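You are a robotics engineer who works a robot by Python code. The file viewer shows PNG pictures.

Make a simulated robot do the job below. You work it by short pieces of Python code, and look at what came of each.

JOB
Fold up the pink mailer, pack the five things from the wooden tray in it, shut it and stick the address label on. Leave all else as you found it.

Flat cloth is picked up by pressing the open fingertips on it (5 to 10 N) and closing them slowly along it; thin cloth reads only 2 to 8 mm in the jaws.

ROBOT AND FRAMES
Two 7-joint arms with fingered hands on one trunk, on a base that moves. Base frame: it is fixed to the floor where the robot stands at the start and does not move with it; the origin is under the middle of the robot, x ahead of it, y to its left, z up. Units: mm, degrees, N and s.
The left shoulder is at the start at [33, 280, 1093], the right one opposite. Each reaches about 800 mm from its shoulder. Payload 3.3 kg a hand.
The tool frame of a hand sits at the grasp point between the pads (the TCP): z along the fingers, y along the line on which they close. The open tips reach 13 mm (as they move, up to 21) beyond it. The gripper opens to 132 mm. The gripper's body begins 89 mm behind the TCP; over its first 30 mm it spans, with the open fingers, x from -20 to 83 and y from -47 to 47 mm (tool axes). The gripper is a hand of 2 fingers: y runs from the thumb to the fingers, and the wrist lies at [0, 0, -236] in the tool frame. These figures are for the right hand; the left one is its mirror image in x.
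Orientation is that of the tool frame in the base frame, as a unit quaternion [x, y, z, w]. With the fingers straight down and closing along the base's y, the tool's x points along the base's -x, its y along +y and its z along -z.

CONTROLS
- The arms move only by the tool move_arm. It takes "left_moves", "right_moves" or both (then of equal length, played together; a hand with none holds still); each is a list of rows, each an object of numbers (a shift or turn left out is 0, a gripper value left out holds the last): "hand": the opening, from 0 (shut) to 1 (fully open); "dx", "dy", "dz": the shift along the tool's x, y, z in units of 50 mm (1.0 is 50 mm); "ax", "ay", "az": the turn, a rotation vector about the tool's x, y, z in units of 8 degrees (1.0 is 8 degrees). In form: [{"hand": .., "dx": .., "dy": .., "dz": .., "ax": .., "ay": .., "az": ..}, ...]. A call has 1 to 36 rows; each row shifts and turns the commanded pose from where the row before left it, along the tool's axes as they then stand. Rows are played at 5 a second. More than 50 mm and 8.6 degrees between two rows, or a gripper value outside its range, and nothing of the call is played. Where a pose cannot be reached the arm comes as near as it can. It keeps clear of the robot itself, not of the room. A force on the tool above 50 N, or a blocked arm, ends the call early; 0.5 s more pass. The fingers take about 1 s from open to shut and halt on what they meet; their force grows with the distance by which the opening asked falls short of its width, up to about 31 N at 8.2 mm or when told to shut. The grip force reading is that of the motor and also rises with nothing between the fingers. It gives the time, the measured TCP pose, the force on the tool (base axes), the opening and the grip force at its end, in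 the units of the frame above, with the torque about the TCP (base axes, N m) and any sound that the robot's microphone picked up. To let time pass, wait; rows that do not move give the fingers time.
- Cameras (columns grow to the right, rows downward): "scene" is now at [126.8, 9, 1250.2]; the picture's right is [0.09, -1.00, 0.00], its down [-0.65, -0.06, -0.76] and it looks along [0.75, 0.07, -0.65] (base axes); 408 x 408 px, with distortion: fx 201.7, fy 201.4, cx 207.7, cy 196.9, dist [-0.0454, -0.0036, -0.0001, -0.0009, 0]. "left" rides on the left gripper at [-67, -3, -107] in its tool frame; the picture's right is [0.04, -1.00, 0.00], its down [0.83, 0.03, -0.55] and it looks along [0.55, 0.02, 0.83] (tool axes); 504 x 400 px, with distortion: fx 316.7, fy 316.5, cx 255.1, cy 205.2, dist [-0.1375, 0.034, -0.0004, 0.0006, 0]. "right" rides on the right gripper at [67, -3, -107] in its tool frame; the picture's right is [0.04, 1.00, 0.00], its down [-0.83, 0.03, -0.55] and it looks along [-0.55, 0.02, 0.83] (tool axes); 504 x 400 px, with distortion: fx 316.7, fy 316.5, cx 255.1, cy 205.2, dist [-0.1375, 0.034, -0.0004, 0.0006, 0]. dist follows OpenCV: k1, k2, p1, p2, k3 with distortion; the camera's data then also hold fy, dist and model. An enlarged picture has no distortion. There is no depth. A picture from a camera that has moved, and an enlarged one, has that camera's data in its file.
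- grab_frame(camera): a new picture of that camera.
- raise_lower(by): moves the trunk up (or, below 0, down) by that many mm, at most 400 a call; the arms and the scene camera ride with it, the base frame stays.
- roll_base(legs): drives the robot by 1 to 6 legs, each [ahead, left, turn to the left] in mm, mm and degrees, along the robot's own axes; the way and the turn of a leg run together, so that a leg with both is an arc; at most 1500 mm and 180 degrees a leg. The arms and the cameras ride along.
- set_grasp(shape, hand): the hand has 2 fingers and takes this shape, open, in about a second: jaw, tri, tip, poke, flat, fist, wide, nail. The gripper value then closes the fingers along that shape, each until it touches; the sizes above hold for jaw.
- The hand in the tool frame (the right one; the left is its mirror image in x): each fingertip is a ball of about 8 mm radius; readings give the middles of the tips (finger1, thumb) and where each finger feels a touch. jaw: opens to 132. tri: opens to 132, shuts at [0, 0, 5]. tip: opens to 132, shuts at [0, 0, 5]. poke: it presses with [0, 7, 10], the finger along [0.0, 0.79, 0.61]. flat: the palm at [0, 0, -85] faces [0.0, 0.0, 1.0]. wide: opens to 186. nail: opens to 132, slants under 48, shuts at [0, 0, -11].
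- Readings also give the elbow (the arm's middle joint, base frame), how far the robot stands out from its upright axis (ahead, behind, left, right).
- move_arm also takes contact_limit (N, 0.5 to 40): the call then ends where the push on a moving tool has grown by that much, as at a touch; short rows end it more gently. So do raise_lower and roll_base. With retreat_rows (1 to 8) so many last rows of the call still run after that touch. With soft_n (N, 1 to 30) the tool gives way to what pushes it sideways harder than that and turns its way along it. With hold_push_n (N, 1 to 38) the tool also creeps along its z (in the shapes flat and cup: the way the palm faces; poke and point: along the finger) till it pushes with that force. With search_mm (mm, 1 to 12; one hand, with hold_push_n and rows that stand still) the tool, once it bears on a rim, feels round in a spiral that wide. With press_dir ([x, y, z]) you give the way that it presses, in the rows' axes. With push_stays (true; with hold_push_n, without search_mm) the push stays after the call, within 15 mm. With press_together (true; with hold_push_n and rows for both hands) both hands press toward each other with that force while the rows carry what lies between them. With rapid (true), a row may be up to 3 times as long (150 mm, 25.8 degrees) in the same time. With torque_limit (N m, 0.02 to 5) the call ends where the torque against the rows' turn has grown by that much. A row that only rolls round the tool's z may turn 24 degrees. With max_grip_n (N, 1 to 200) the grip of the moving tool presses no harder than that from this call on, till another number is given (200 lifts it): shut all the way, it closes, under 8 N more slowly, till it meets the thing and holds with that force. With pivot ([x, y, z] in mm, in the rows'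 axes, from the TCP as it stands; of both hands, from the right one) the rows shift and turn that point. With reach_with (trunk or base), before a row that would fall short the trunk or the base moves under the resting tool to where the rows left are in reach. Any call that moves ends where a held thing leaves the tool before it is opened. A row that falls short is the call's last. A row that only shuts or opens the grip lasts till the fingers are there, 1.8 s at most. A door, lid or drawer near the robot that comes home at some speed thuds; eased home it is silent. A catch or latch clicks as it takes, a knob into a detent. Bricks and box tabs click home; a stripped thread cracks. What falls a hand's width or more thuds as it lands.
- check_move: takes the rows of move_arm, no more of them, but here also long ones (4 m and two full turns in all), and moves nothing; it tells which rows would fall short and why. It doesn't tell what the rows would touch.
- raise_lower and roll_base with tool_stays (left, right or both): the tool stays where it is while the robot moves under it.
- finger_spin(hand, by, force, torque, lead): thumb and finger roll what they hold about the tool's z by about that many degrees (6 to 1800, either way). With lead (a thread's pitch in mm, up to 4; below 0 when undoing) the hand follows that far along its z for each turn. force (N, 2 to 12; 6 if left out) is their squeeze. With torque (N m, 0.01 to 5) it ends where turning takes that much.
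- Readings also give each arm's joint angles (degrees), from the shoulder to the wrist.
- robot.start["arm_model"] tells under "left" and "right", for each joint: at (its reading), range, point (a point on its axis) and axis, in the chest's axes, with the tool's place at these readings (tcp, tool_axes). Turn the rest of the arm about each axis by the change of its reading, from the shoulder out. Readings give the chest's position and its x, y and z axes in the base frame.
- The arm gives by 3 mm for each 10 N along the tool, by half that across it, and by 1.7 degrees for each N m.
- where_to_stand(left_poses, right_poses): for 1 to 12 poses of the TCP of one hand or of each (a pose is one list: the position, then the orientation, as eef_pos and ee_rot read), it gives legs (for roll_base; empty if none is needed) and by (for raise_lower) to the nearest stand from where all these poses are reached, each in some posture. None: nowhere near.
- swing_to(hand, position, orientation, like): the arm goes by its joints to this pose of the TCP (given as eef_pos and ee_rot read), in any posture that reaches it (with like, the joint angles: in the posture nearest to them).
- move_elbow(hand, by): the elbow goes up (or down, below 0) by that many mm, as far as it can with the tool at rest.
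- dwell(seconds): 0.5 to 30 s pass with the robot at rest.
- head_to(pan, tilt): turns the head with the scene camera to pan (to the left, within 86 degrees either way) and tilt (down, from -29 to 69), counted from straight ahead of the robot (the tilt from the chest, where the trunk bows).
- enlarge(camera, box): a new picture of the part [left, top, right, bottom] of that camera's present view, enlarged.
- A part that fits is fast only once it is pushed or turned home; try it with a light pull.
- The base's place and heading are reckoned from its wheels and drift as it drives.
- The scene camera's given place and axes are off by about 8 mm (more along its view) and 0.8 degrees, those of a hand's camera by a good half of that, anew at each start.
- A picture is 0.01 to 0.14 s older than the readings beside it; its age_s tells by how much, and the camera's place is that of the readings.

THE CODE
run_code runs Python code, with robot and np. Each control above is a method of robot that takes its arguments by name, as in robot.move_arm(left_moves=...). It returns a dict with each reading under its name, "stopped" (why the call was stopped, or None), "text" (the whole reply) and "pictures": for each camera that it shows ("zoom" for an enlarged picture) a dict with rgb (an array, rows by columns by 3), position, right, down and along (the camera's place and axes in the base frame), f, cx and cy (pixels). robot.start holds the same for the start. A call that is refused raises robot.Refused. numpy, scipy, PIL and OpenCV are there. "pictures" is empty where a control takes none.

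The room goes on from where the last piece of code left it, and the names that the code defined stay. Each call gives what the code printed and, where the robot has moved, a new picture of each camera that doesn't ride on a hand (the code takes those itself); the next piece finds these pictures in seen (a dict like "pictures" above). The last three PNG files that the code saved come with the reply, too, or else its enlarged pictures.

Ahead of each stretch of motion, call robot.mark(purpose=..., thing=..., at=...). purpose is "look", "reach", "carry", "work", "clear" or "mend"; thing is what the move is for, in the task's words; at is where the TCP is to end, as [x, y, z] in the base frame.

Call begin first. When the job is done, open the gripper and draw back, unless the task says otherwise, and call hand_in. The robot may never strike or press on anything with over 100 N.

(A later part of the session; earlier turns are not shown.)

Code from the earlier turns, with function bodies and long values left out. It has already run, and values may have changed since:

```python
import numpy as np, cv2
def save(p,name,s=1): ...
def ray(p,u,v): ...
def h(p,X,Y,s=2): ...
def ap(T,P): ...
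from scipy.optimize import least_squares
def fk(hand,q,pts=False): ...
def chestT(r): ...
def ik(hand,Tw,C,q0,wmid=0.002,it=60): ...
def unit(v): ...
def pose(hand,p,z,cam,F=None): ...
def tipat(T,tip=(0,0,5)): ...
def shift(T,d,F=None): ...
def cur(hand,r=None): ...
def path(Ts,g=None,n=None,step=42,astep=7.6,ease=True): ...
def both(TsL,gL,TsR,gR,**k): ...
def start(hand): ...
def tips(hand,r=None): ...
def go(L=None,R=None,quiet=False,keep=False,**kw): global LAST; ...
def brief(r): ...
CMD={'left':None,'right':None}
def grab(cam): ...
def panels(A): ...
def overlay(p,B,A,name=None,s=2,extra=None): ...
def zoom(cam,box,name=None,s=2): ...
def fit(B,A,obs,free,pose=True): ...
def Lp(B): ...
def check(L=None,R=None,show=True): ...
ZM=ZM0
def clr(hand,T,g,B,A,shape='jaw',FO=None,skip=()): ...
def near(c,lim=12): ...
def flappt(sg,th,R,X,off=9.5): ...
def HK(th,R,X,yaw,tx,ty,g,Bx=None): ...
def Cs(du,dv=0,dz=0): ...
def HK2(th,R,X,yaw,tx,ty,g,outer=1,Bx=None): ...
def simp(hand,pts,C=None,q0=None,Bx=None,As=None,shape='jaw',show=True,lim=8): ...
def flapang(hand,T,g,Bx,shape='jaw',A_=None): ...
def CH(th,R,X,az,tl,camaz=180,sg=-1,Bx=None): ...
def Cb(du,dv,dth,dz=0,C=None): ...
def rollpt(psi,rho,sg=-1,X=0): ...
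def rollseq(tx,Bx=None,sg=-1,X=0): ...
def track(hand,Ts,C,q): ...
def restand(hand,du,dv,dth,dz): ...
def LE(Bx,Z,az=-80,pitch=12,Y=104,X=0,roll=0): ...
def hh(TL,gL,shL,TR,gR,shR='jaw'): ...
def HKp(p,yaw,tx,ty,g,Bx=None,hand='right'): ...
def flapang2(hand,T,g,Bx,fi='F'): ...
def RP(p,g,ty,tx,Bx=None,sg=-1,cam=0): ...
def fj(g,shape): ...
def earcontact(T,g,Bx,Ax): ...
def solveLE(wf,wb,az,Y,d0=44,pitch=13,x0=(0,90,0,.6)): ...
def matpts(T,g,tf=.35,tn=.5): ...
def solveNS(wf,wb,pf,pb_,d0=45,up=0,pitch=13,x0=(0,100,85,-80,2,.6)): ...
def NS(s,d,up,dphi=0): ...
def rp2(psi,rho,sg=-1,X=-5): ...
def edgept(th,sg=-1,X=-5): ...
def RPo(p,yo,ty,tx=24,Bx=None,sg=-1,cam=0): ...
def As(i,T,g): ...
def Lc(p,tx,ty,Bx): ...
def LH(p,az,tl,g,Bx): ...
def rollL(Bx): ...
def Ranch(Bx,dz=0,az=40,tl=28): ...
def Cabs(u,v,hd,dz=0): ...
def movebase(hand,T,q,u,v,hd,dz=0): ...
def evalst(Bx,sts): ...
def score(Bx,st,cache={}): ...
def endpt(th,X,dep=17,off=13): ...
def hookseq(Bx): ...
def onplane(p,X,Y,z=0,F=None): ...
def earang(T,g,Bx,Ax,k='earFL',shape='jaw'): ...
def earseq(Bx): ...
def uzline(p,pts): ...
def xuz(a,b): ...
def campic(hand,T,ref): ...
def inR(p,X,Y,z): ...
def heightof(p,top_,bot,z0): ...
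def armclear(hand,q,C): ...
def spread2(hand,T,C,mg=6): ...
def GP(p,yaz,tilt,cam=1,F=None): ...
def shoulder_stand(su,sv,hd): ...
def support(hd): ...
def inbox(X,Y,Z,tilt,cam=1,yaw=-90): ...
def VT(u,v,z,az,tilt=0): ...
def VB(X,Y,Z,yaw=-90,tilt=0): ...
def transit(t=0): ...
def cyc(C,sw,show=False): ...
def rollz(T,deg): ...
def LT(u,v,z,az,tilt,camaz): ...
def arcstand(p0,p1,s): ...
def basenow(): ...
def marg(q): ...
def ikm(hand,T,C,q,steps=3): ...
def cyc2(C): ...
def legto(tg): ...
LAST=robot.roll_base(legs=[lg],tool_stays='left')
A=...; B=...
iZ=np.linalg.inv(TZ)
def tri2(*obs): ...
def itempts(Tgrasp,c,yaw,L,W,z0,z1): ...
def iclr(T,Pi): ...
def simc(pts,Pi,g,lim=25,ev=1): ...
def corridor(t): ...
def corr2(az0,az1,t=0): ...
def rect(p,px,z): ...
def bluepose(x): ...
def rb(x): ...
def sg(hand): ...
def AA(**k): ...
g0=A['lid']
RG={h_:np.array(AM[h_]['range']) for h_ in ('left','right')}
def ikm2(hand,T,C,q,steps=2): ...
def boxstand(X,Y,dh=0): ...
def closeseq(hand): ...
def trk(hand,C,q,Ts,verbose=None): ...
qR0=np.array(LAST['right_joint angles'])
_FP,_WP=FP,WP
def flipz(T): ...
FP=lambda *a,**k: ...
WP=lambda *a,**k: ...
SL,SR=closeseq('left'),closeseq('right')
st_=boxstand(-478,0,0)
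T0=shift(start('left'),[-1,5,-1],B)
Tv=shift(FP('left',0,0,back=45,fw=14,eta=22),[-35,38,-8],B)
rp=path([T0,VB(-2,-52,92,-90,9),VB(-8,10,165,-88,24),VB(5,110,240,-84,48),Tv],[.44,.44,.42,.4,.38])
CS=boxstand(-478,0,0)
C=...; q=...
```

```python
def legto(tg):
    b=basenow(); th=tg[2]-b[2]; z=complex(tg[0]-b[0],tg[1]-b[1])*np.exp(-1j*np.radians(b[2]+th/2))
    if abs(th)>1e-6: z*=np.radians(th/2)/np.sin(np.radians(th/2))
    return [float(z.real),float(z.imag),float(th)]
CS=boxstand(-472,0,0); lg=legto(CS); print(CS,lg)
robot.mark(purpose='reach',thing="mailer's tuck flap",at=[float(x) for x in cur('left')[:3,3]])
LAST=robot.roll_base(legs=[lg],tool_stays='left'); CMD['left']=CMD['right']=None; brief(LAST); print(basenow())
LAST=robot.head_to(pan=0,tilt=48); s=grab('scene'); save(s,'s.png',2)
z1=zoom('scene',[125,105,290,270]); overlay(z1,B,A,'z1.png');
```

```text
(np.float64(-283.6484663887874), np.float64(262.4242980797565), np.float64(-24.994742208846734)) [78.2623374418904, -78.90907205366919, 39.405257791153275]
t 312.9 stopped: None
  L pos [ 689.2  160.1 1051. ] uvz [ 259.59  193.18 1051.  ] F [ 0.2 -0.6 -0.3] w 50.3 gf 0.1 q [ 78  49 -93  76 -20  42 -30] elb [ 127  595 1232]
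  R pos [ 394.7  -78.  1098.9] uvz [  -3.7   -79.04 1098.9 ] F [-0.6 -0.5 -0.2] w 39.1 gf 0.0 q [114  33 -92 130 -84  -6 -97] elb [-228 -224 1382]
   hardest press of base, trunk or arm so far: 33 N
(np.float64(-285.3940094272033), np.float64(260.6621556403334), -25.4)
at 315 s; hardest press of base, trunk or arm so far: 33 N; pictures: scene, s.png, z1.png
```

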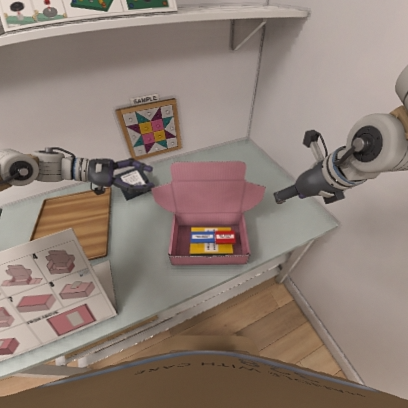

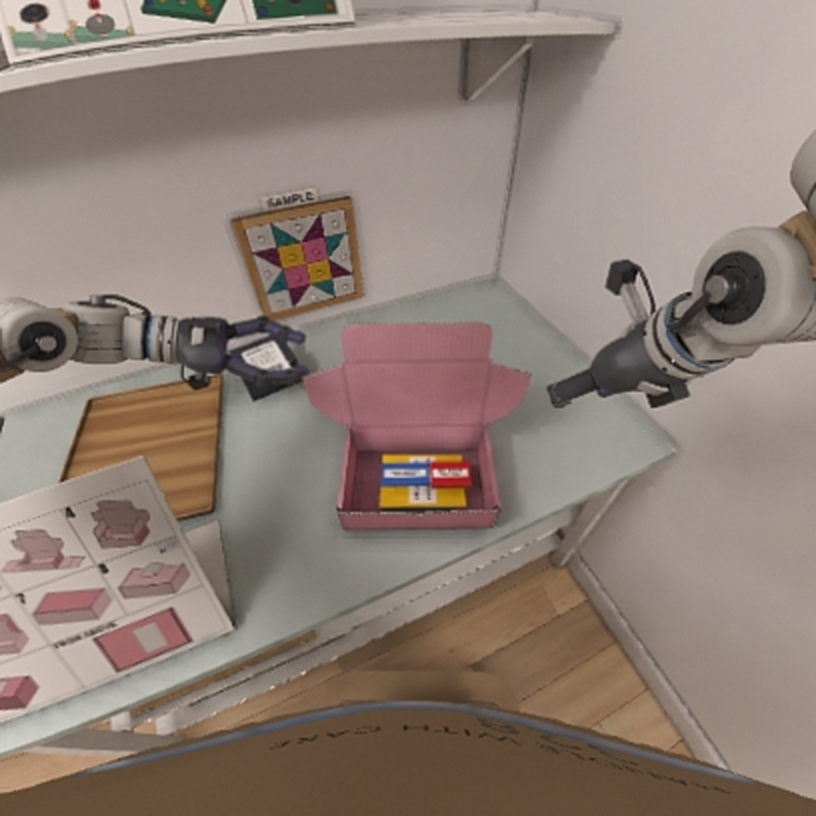

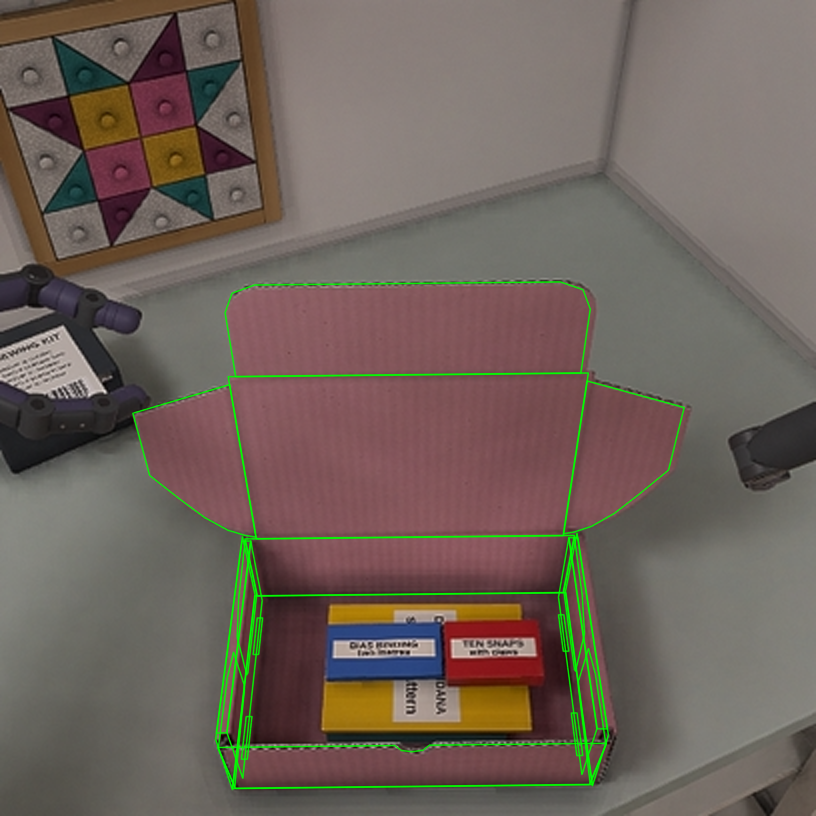

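```python
B,A=fit(B,A,[(z1,220,748,'front',-156.4,124),(z1,611,743,'front',-156.4,-124),(z1,133,412,'wingL',281.4,181.6),(z1,690,407,'wingR',281.4,-181.6),(z1,594,373,'lid',310,-114.8),(z1,229,377,'lid',310,114.8),(z1,232,790,'front',-80.2,125),(z1,600,786,'front',-80.2,-125)],['lid','front'])
g0=A['lid']
zc=zoom('scene',[0,235,125,360],'zc.png')
TLp=FP('left',0,0,back=42,fw=16,eta=14); TRp=FP('right',0,0,back=42,fw=16,eta=14)
TRv=shift(FP('right',0,0,back=42,fw=24,eta=26),[-30,-30,10],B)
pl,pr=both([cur('left'),TLp],[.38,.36],[cur('right'),TRv,TRp],[.3,.34,.36]); print(len(pl))
simp('left',pl[::6]+pl[-1:],lim=40); simp('right',pr[::3]+pr[-1:],lim=40); check(pl,pr)
```

```text
res mm [0.17 0.2  2.06 1.69 1.82 1.9  2.59 3.1 ]
box at u,v [141.66  61.42] angle -25.0
{'lid': np.float64(-4.8), 'front': np.float64(86.3)}
22
0 [ 52 168 290] [ 78  48 -93  74 -20  42 -30] e 0.0 elb [131 591 467]  armcard 150
1 [ 62 157 291] [ 76  46 -91  72 -18  43 -29] e 0.0 elb [132 581 459]  armcard 152
2 [ 71 147 292] [ 74  43 -90  69 -16  43 -28] e 0.0 elb [133 571 450] flap:33(Ttip) armcard 155
3 [ 81 136 293] [ 72  41 -88  66 -14  44 -27] e 0.0 elb [133 559 442] flap:26(Ttip) armcard 154
4 [ 84 132 293] [ 71  40 -88  65 -14  44 -26] e 0.0 elb [133 555 438] flap:25(Ttip) armcard 151
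0 [ -71 -191  338] [113  34 -92 128 -82  -4 -98] e 0.0 elb [-233 -232  614] 
1 [ -60 -200  337] [109  42 -89 117 -77   5 -96] e 0.0 elb [-259 -254  593] 
2 [ -46 -202  335] [104  46 -88 107 -72  13 -90] e 0.0 elb [-275 -267  571] 
3 [ -28 -198  332] [ 98  49 -85  99 -66  20 -81] e 0.0 elb [-285 -274  547] 
4 [  -7 -190  327] [ 90  51 -81  93 -58  24 -68] e 0.0 elb [-291 -278  519] 
5 [  17 -176  321] [ 80  52 -76  90 -48  25 -52] e 0.0 elb [-297 -279  486] 
6 [  45 -160  312] [ 68  50 -70  89 -37  21 -35] e 0.0 elb [-299 -273  449] 
7 [  84 -132  293] [ 67  35 -72  59 -33  43 -40] e 0.0 elb [-237 -236  424] flap:25(Ttip)
8 [  84 -132  293] [ 67  35 -72  59 -33  43 -40] e 0.0 elb [-237 -236  424] flap:25(Ttip)
OK
  R elbow min v -279.0 end [-237. -235.  424.] [ 67.  35. -72.  59. -33.  43. -41.]
  L elbow end [133. 555. 438.] [ 71.  40. -87.  65. -14.  44. -26.]
at 315 s; hardest press of base, trunk or arm so far: 33 N; pictures: scene, zc.png
```

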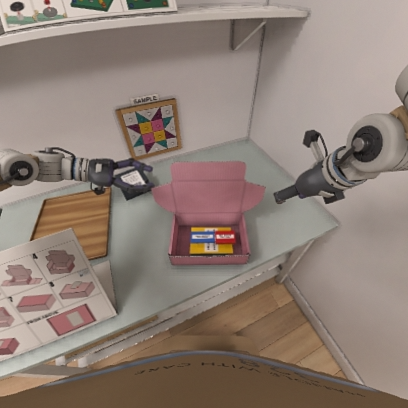

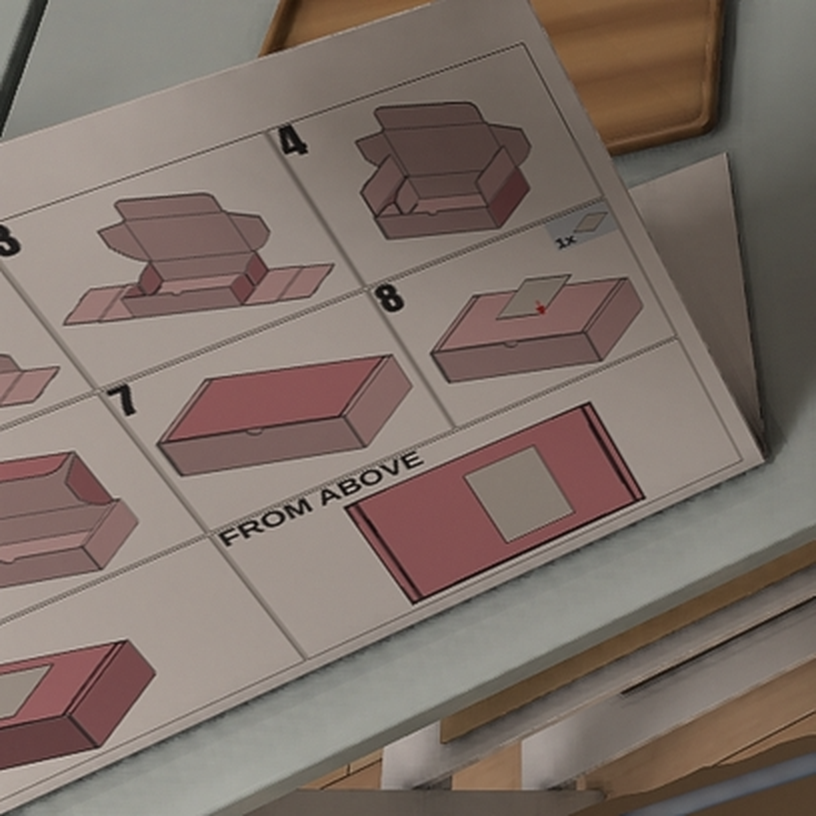

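```python
robot.mark(purpose='reach',thing="mailer's tuck flap",at=[float(x) for x in FP('right',0,0)[:3,3]])
go(pl,pr,keep=True,max_grip_n=200)
l=grab('left'); r_=grab('right'); overlay(l,B,A,'l.png'); overlay(r_,B,A,'r.png'); z1=zoom('scene',[125,105,290,270]); overlay(z1,B,A,'z1.png',extra=np.r_[tips('left'),tips('right')]);
```

```text
left off target [-1.4  -1.17  0.25] 0.2
   right off target [ 0.36 -1.59  0.95] 0.3
t 320.1 stopped: None
  L pos [ 695.8  110.  1054.2] uvz [ 272.25  144.25 1054.2 ] F [-0.4 -0.2  0.4] w 47.9 gf 0.0 q [ 71  41 -87  67 -14  43 -27] elb [ 132  559 1201]
  R pos [ 557.9 -114.3 1054.9] uvz [ 162.71  -95.18 1054.9 ] F [ 0.2 -0.2 -0.4] w 46.0 gf 0.1 q [ 69  37 -79  62 -25  44 -34] elb [-246 -243 1192]
   hardest press of base, trunk or arm so far: 33 N
at 320 s; hardest press of base, trunk or arm so far: 33 N; pictures: scene, l.png, r.png, z1.png
```

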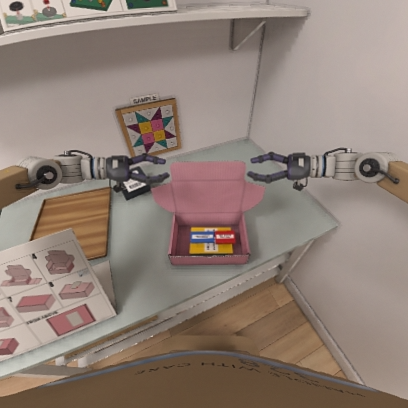

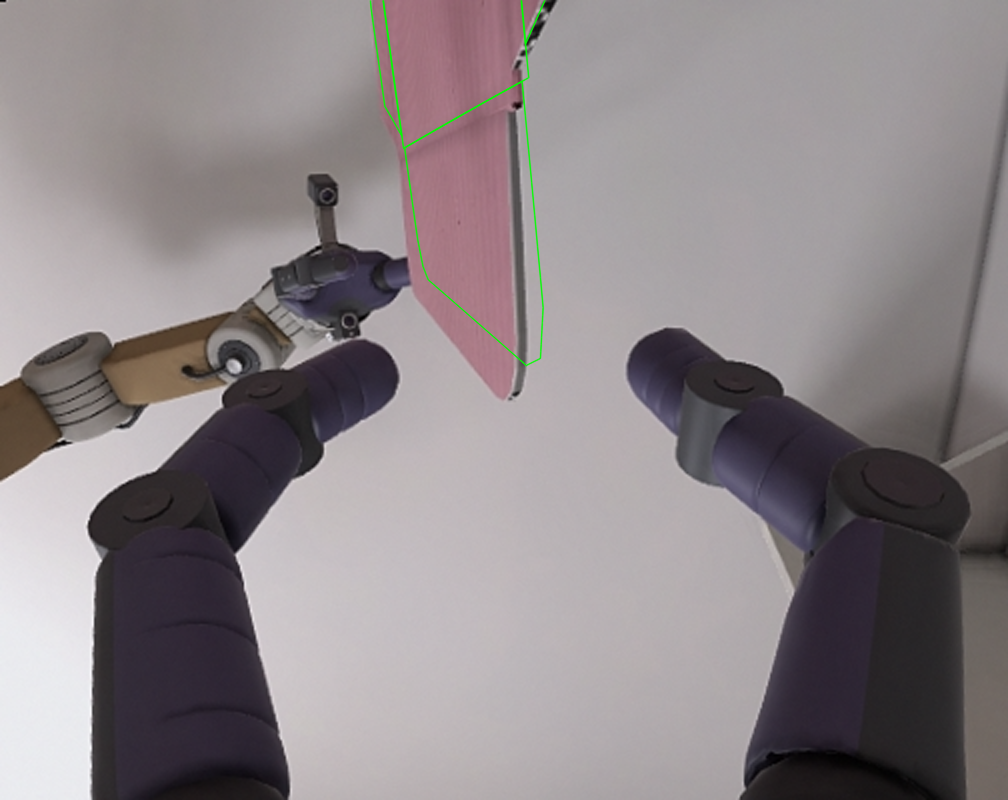

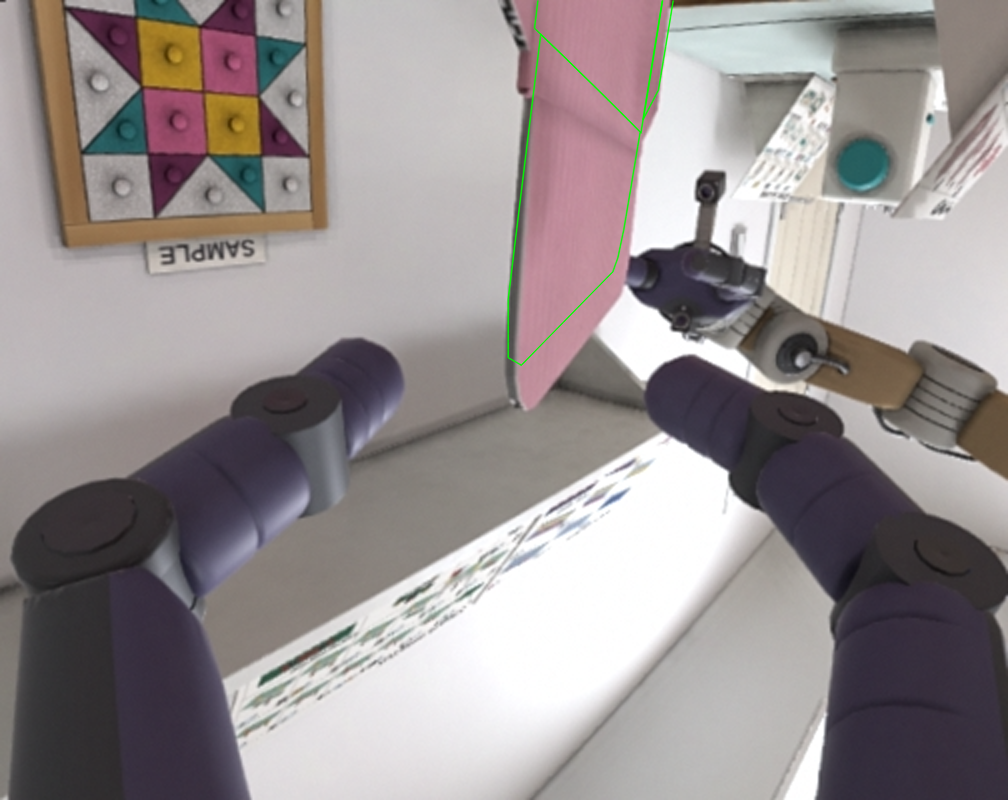

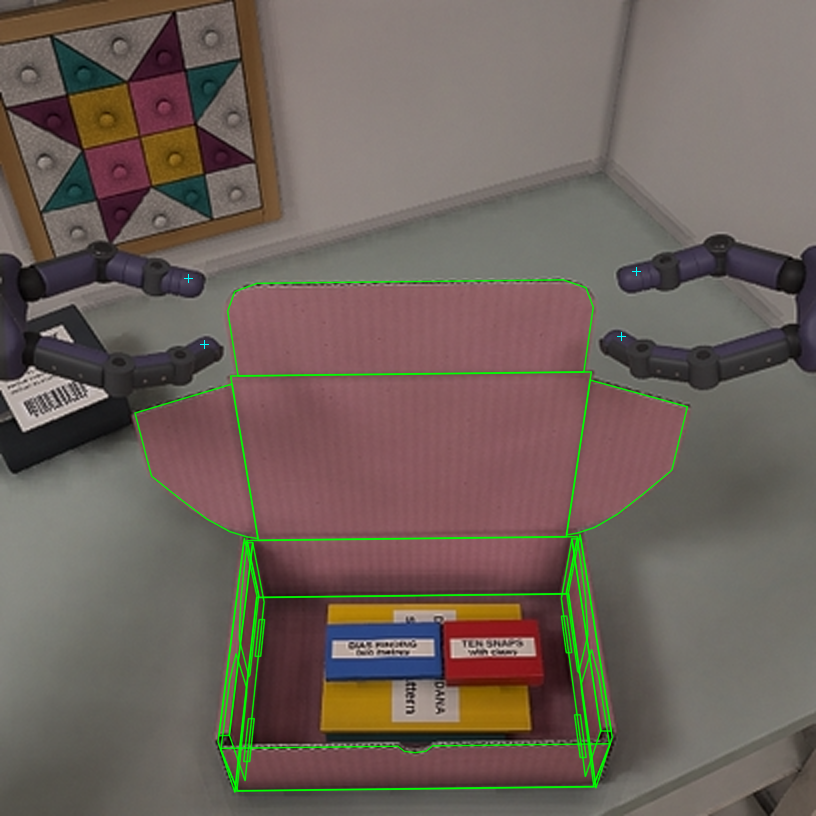

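```python
def offs(p,obs,A_,w=.15):
    F,_=panels(A_)
    def res(x):
        out=[]
        for X,Y,pn,a,b in obs:
            o,d=ray(*h(p,X,Y)); v=ap(B,ap(F[pn],[a,b,ZM])+x)-o; out+=list((v-d*(v@d))*130/(v@d))
        return np.r_[out,x*w]
    s=least_squares(res,np.zeros(3)); print('offset (box axes)',s.x.round(1),'res',np.linalg.norm(s.fun[:-3].reshape(-1,3),axis=1).round(1)); return s.x
oL=offs(l,[(517,108,'lid',311.5,114.8),(402,153,'lid',311.5,-110),(511,400,'flap',380.6,90),(418,298,'flap',380.6,-90),(518,68,'wingL',304.9,114.8)],A)
oR=offs(r_,[(525,95,'lid',311.5,-114.8),(640,150,'lid',311.5,110),(522,408,'flap',380.6,-90),(621,294,'flap',380.6,90),(524,50,'wingR',304.9,-114.8)],A)
print(LAST['left_fingertips'],LAST['right_fingertips'])
overlay(l,shift(B,oL,B),A,'l.png'); overlay(r_,shift(B,oR,B),A,'r.png');
```

```text
offset (box axes) [-4.7  7.3  6.6] res [0.4 1.5 1.3 1.1 1. ]
offset (box axes) [ 0.2 -1.7 10.8] res [0.9 0.8 1.2 2.3 1.5]
[[-0.3, 31.6, 5.1], [-0.2, -33.0, 5.3]] [[0.1, 31.7, 5.6], [0.6, -32.1, 4.7]]
at 320 s; hardest press of base, trunk or arm so far: 33 N; pictures: l.png, r.png
```

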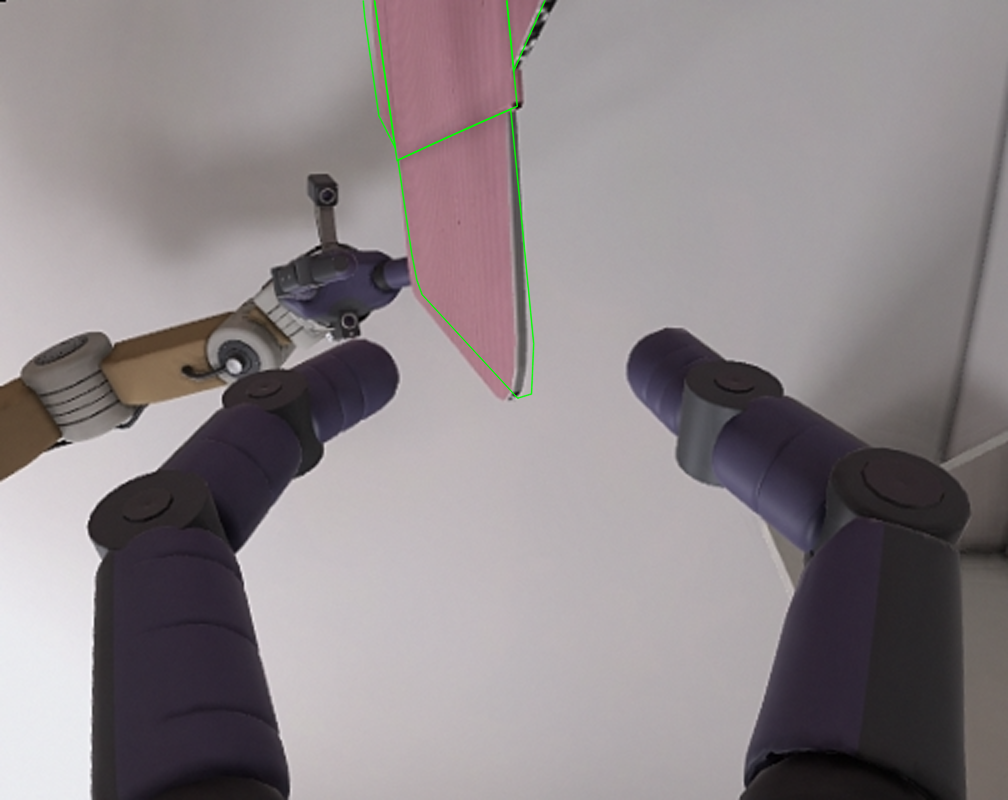

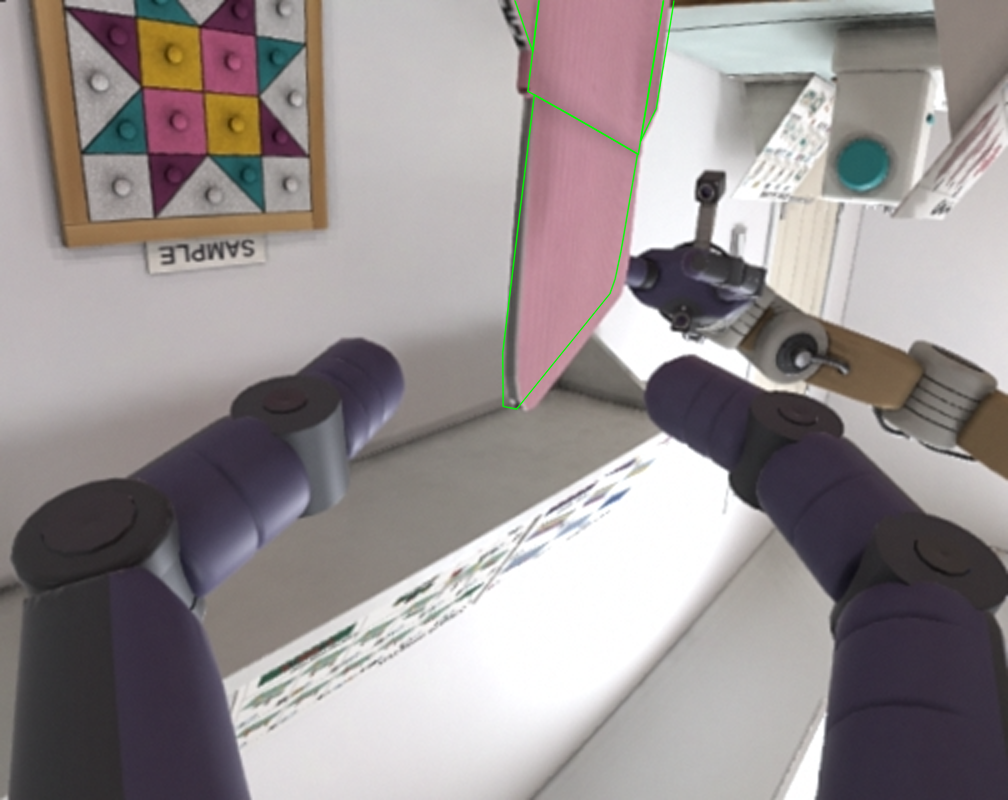

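```python
OFF={'left':np.array([-5.5,5,6.]),'right':np.array([-1.5,-2,9.])}
def FPo(hand,*a,**k): return shift(FP(hand,*a,**k),OFF[hand],B)
def WPo(hand,*a,**k): return shift(WP(hand,*a,**k),OFF[hand],B)
def dual(f,gs,**k): return both([start('left')]+f('left'),gs,[start('right')]+f('right'),gs,**k)
pl,pr=dual(lambda hd:[FPo(hd,0,3,back=18,fw=14,eta=14),FPo(hd,0,5,fw=12,eta=14)],[.36,.28,.2])
if check(pl,pr):
    go(pl,pr,keep=True,quiet=True)
    go([(start('left'),0.)],[(start('right'),0.)],keep=True)
print(LAST['left_fingertips'],LAST['right_fingertips'],LAST['left_moment'],LAST['right_moment'])
l=grab('left'); r_=grab('right'); overlay(l,shift(B,OFF['left'],B),A,'l.png'); overlay(r_,shift(B,OFF['right'],B),A,'r.png');
```

```text
OK
  R elbow min v -211.0 end [-199. -211.  437.] [ 73.  27. -85.  49. -24.  51. -39.]
  L elbow end [136. 512. 439.] [ 73.  32. -90.  56. -14.  49. -31.]
   left off target [-3.37 -0.64 -0.08] 0.4
   right off target [ 0.42 -0.1   1.22] 0.3
t 322.3 stopped: None
  L pos [ 680.9   78.3 1050.1] uvz [ 261.32  110.97 1050.1 ] F [-0.7 -1.4 -0.4] w 1.8 gf 30.8 q [ 73  33 -90  59 -14  48 -31] elb [ 134  519 1200]
  R pos [ 586.2  -86.6 1054.4] uvz [ 187.43  -64.24 1054.4 ] F [0.8 2.1 0.9] w 2.0 gf 30.6 q [ 73  28 -84  52 -24  49 -38] elb [-202 -215 1200]
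   left_mean force: [0.08, -0.26, 0.18] | left_touch: [[0.4, -0.1, 4.8], [-0.2, -3.6, 2.8]] | right_mean force: [-0.3, 0.37, 0.21] | right_touch: [[-0.5, 2.5, 5.0], [0.3, -1.3, 2.1]] | hardest press of base, trunk or arm so far: 33 N
[[-0.4, 4.0, 4.3], [-0.3, -9.1, 4.7]] [[0.3, 8.3, 4.6], [0.0, -5.7, 3.9]] [0.02, 0.07, -0.07] [0.04, 0.04, 0.05]
at 322 s; hardest press of base, trunk or arm so far: 33 N; pictures: scene, l.png, r.png
```

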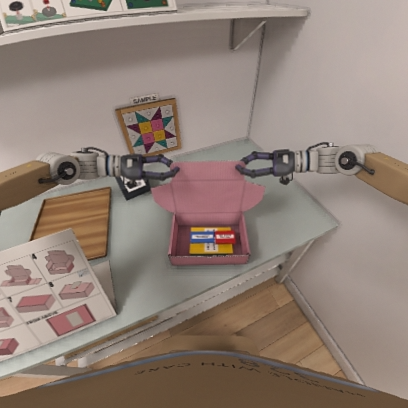

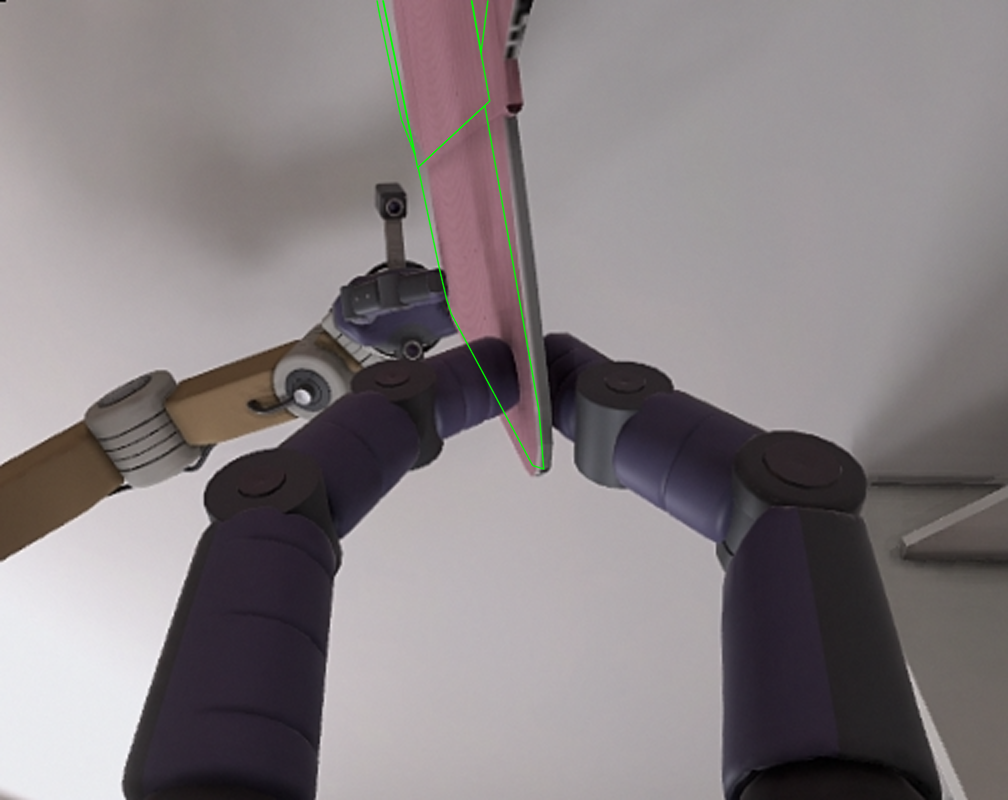

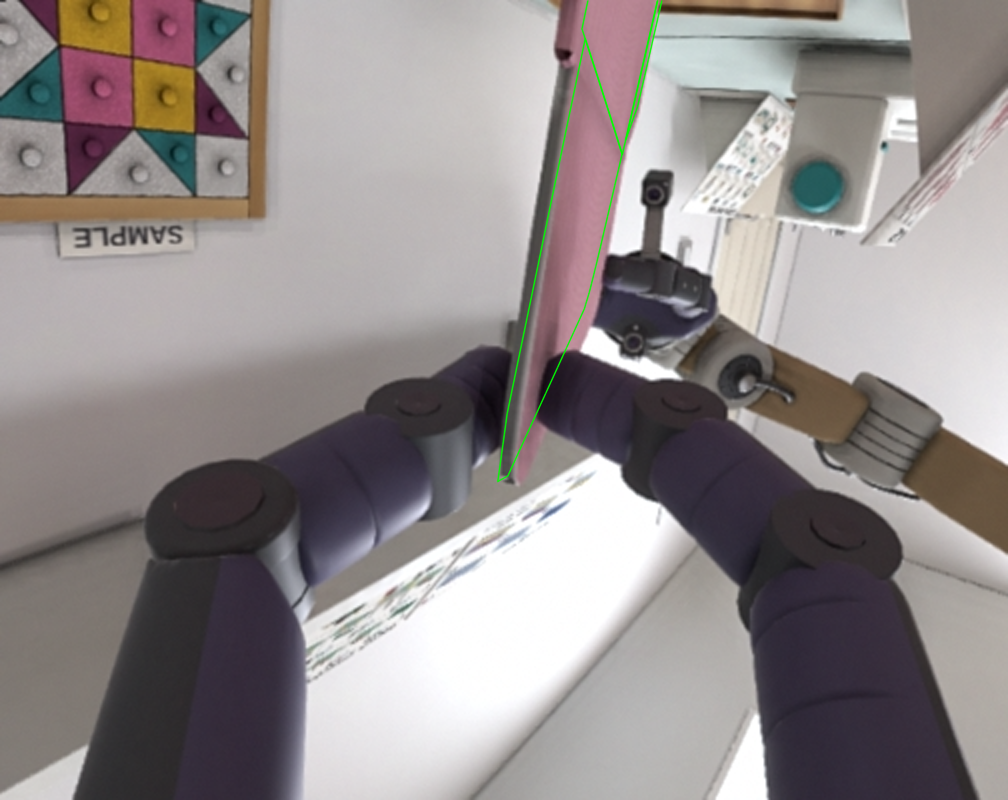

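```python
pl,pr=dual(lambda hd:[FPo(hd,p,t,dz=-1.5,fw=f,eta=e) for p,t,f,e in ((18,12,12,16),(36,11,12,19),(55,8,12,20))],[0]*4,astep=7.5)
print(len(pl))
if check(pl,pr):
    robot.mark(purpose='work',thing="mailer's tuck flap",at=[float(x) for x in FPo('right',108)[:3,3]])
    go(pl,pr,keep=True)
print(LAST['left_fingertips'],LAST['right_fingertips'],LAST['left_moment'],LAST['right_moment'])
A2=AA(flap=55)
l=grab('left'); overlay(l,shift(B,OFF['left'],B),A2,'l.png'); z1=zoom('scene',[125,105,290,270]); overlay(z1,B,A2,'z1.png');
```

```text
9
OK
  R elbow min v -244.0 end [-233. -244.  457.] [  78.   37. -100.   71.   -9.   39.  -81.]
  L elbow end [139. 548. 467.] [  81.   39. -108.   75.   -0.   38.  -76.]
   left off target [-2.8   0.26  1.59] 0.4
   right off target [-0.55  1.06  3.39] 0.3
t 324.6 stopped: None
  L pos [ 645.3  101.6 1032.9] uvz [ 223.15  129.76 1032.9 ] F [-1.7 -2.4  1. ] w 2.6 gf 31.1 q [  81   40 -107   76   -2   37  -76] elb [ 137  553 1228]
  R pos [ 549.2  -62.8 1037.7] uvz [ 147.8   -45.12 1037.7 ] F [-0.6  3.3  5.2] w 2.2 gf 30.8 q [  78   38 -100   73  -10   38  -81] elb [-235 -244 1223]
   left_touch: [[-1.8, 1.4, 2.6], [2.0, -3.8, 3.4]] | right_touch: [[0.7, 2.6, 4.4], [-0.2, 0.0, 2.6]] | hardest press of base, trunk or arm so far: 33 N
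[[-0.3, 5.0, 3.9], [0.2, -8.5, 3.4]] [[-0.1, 7.5, 3.5], [0.0, -4.9, 2.6]] [-0.04, 0.08, -0.04] [0.13, -0.02, 0.06]
at 325 s; hardest press of base, trunk or arm so far: 33 N; pictures: scene, l.png, z1.png
```

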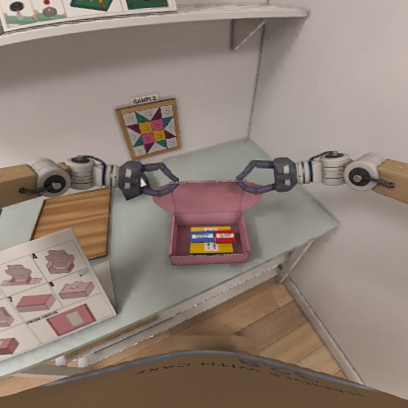

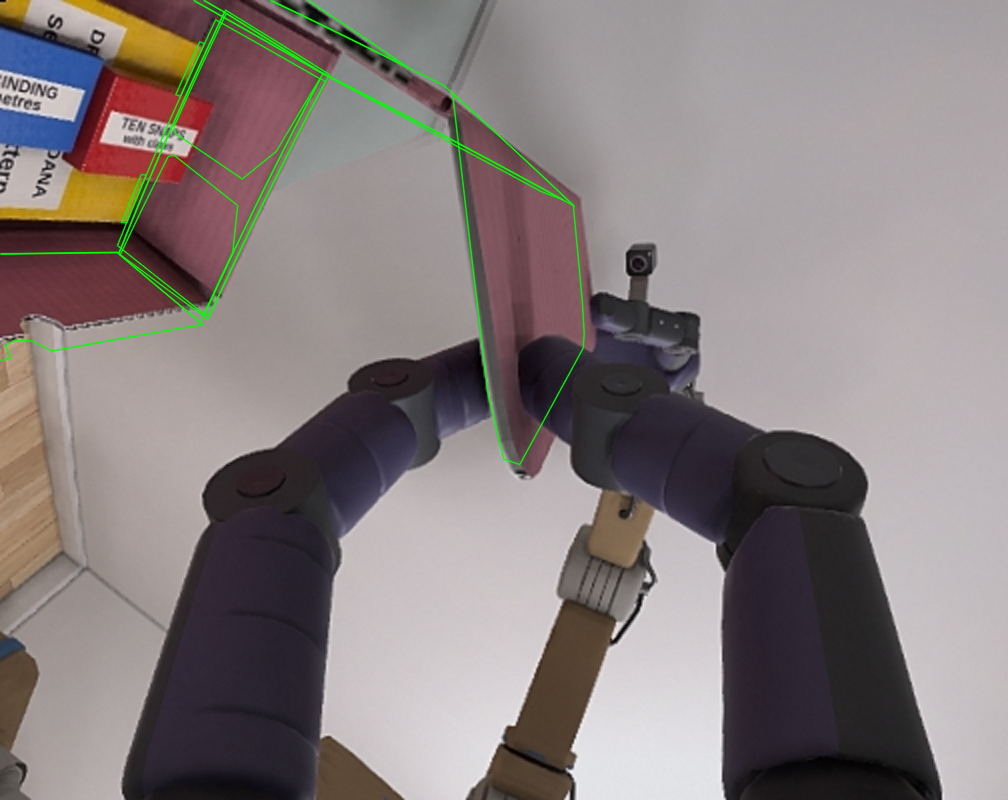

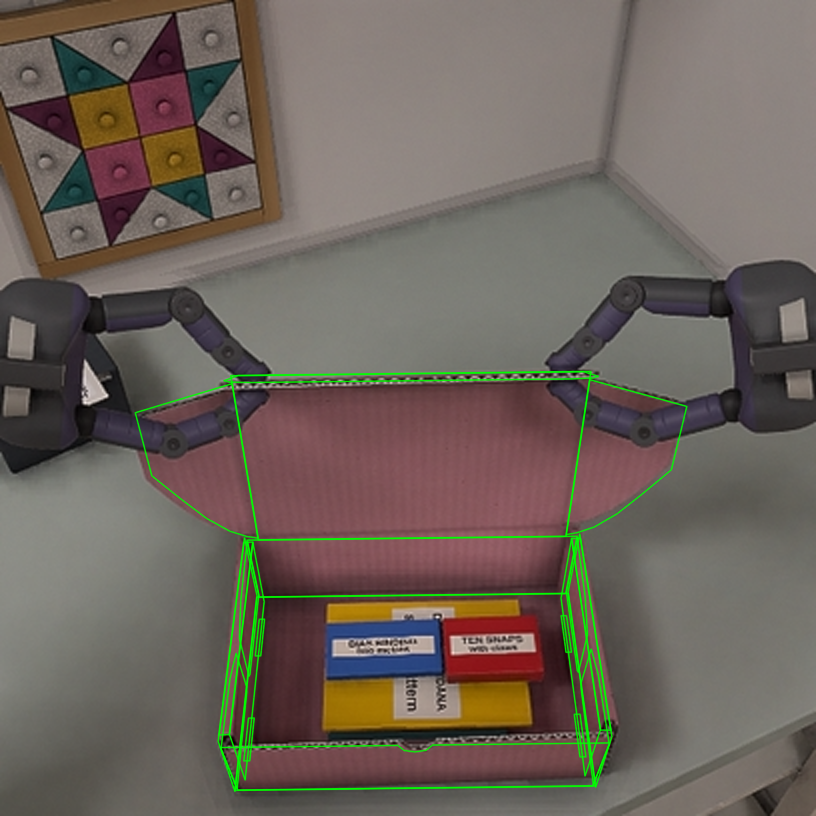

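```python
pl,pr=dual(lambda hd:[FPo(hd,p,t,dz=0,dx=dx,fw=f,eta=e) for p,t,f,e,dx in ((70,16,10,19,1),(90,16,8,18,2),(108,14,6,17,3))],[0]*4,astep=7.5)
simp('left',pl[::2]+pl[-1:],As=lambda i,T,g:AA(flap=90),lim=22); print(len(pl))
if check(pl,pr): go(pl,pr,keep=True)
print(LAST['left_fingertips'],LAST['right_fingertips'],LAST['left_moment'],LAST['right_moment'])
A2=AA(flap=108)
l=grab('left'); overlay(l,shift(B,OFF['left'],B),A2,'l.png'); z1=zoom('scene',[125,105,290,270]); overlay(z1,B,A2,'z1.png');
```

```text
0 [ 46  98 269] [  80   39 -108   74    0   38  -80] e 0.0 elb [138 548 465] flap:13(Fdist) armcard 138
1 [ 43  98 263] [  80   38 -112   72    4   40  -92] e 0.0 elb [138 544 464] flap:6(Fdist) armcard 130
2 [ 40  98 254] [  80   37 -115   70    9   43 -104] e 0.0 elb [138 537 460] flap:-4(Fdist) armcard 118
3 [ 39  98 242] [  79   34 -118   65   14   46 -116] e 0.0 elb [138 527 452] flap:-6(Ftip) armcard 104
4 [ 40  98 231] [  76   31 -119   58   20   50 -125] e 0.0 elb [135 514 439] flap:-9(Ttip) armcard 92
5 [ 41  98 228] [  75   30 -119   57   21   51 -127] e 0.0 elb [134 510 435] flap:-8(Tdist) armcard 90
10
OK
  R elbow min v -242.0 end [-208. -215.  431.] [  74.   28. -114.   54.   13.   53. -132.]
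  L elbow end [134. 510. 435.] [  75.   30. -119.   57.   21.   51. -127.]
   left off target [-1.06 -0.84 -0.25] 0.4
   right off target [ 1.55 -0.08 -0.65] 0.2
t 327.2 stopped: None
  L pos [641.4 104.2 988.9] uvz [218.96 131.87 988.9 ] F [-1.5 -2.1  0.6] w 2.1 gf 31.5 q [  77   32 -119   61   20   48 -129] elb [ 138  520 1203]
  R pos [545.5 -60.5 991.5] uvz [143.85 -43.29 991.5 ] F [1.5 2.8 0.6] w 1.6 gf 30.7 q [  75   30 -114   57   12   52 -133] elb [-211 -218 1197]
   left_touch: [[-0.8, 1.5, 3.0], [0.9, -2.9, 3.8]] | right_touch: [[1.4, 3.5, 3.0], [-1.2, 0.2, 4.5]] | hardest press of base, trunk or arm so far: 33 N
[[0.3, 5.0, 4.4], [0.2, -8.5, 3.4]] [[-0.2, 8.5, 5.4], [0.0, -4.9, 2.6]] [-0.03, 0.16, 0.21] [0.14, 0.05, -0.13]
at 327 s; hardest press of base, trunk or arm so far: 33 N; pictures: scene, l.png, z1.png
```

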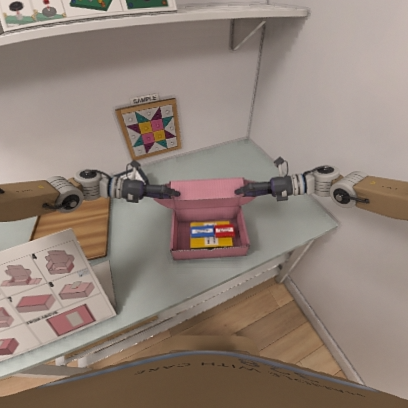

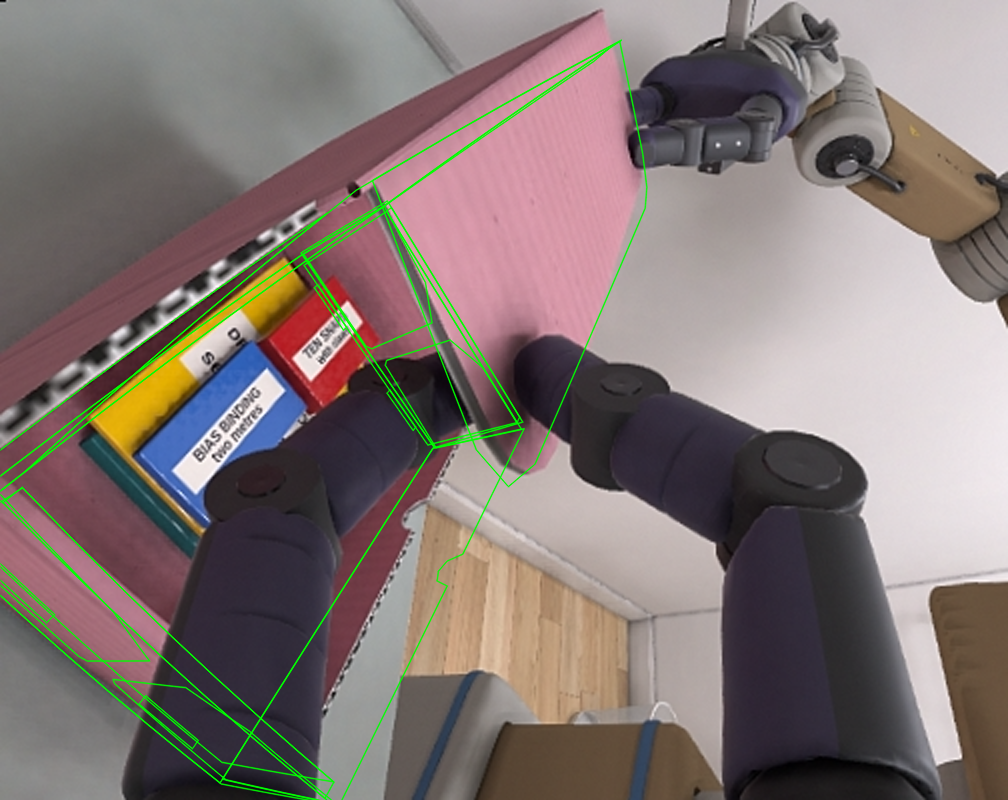

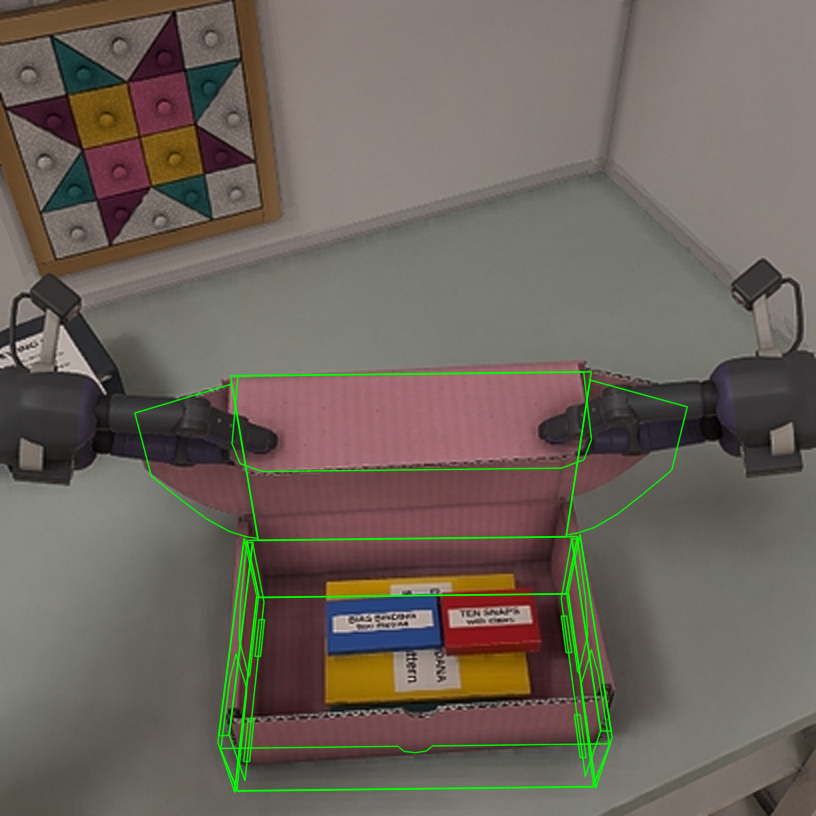

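```python
z2=zoom('scene',[150,165,270,285],'z2.png')
B2,A2=fit(B,AA(flap=100),[(z1,232,716,'front',-156.4,124),(z1,609,697,'front',-156.4,-124),(z1,229,380,'lid',311,114.8),(z1,585,362,'lid',311,-114.8),(z1,245,518,'back',155.4,120),(z1,566,500,'back',155.4,-120),(z1,275,473,'flap',380.6,85),(z1,550,460,'flap',380.6,-85)],['lid','flap'])
print(np.linalg.inv(B)@B2)
```

```text
res mm [0.87 1.64 2.14 0.13 3.62 2.47 1.41 1.23]
box at u,v [166.04  48.99] angle -22.1
{'lid': np.float64(3.8), 'flap': np.float64(102.1)}
[[ 1.   -0.05  0.   27.35]
 [ 0.05  1.    0.   -0.98]
 [ 0.    0.    1.    0.  ]
 [ 0.    0.    0.    1.  ]]
at 327 s; hardest press of base, trunk or arm so far: 33 N; pictures: z2.png
```

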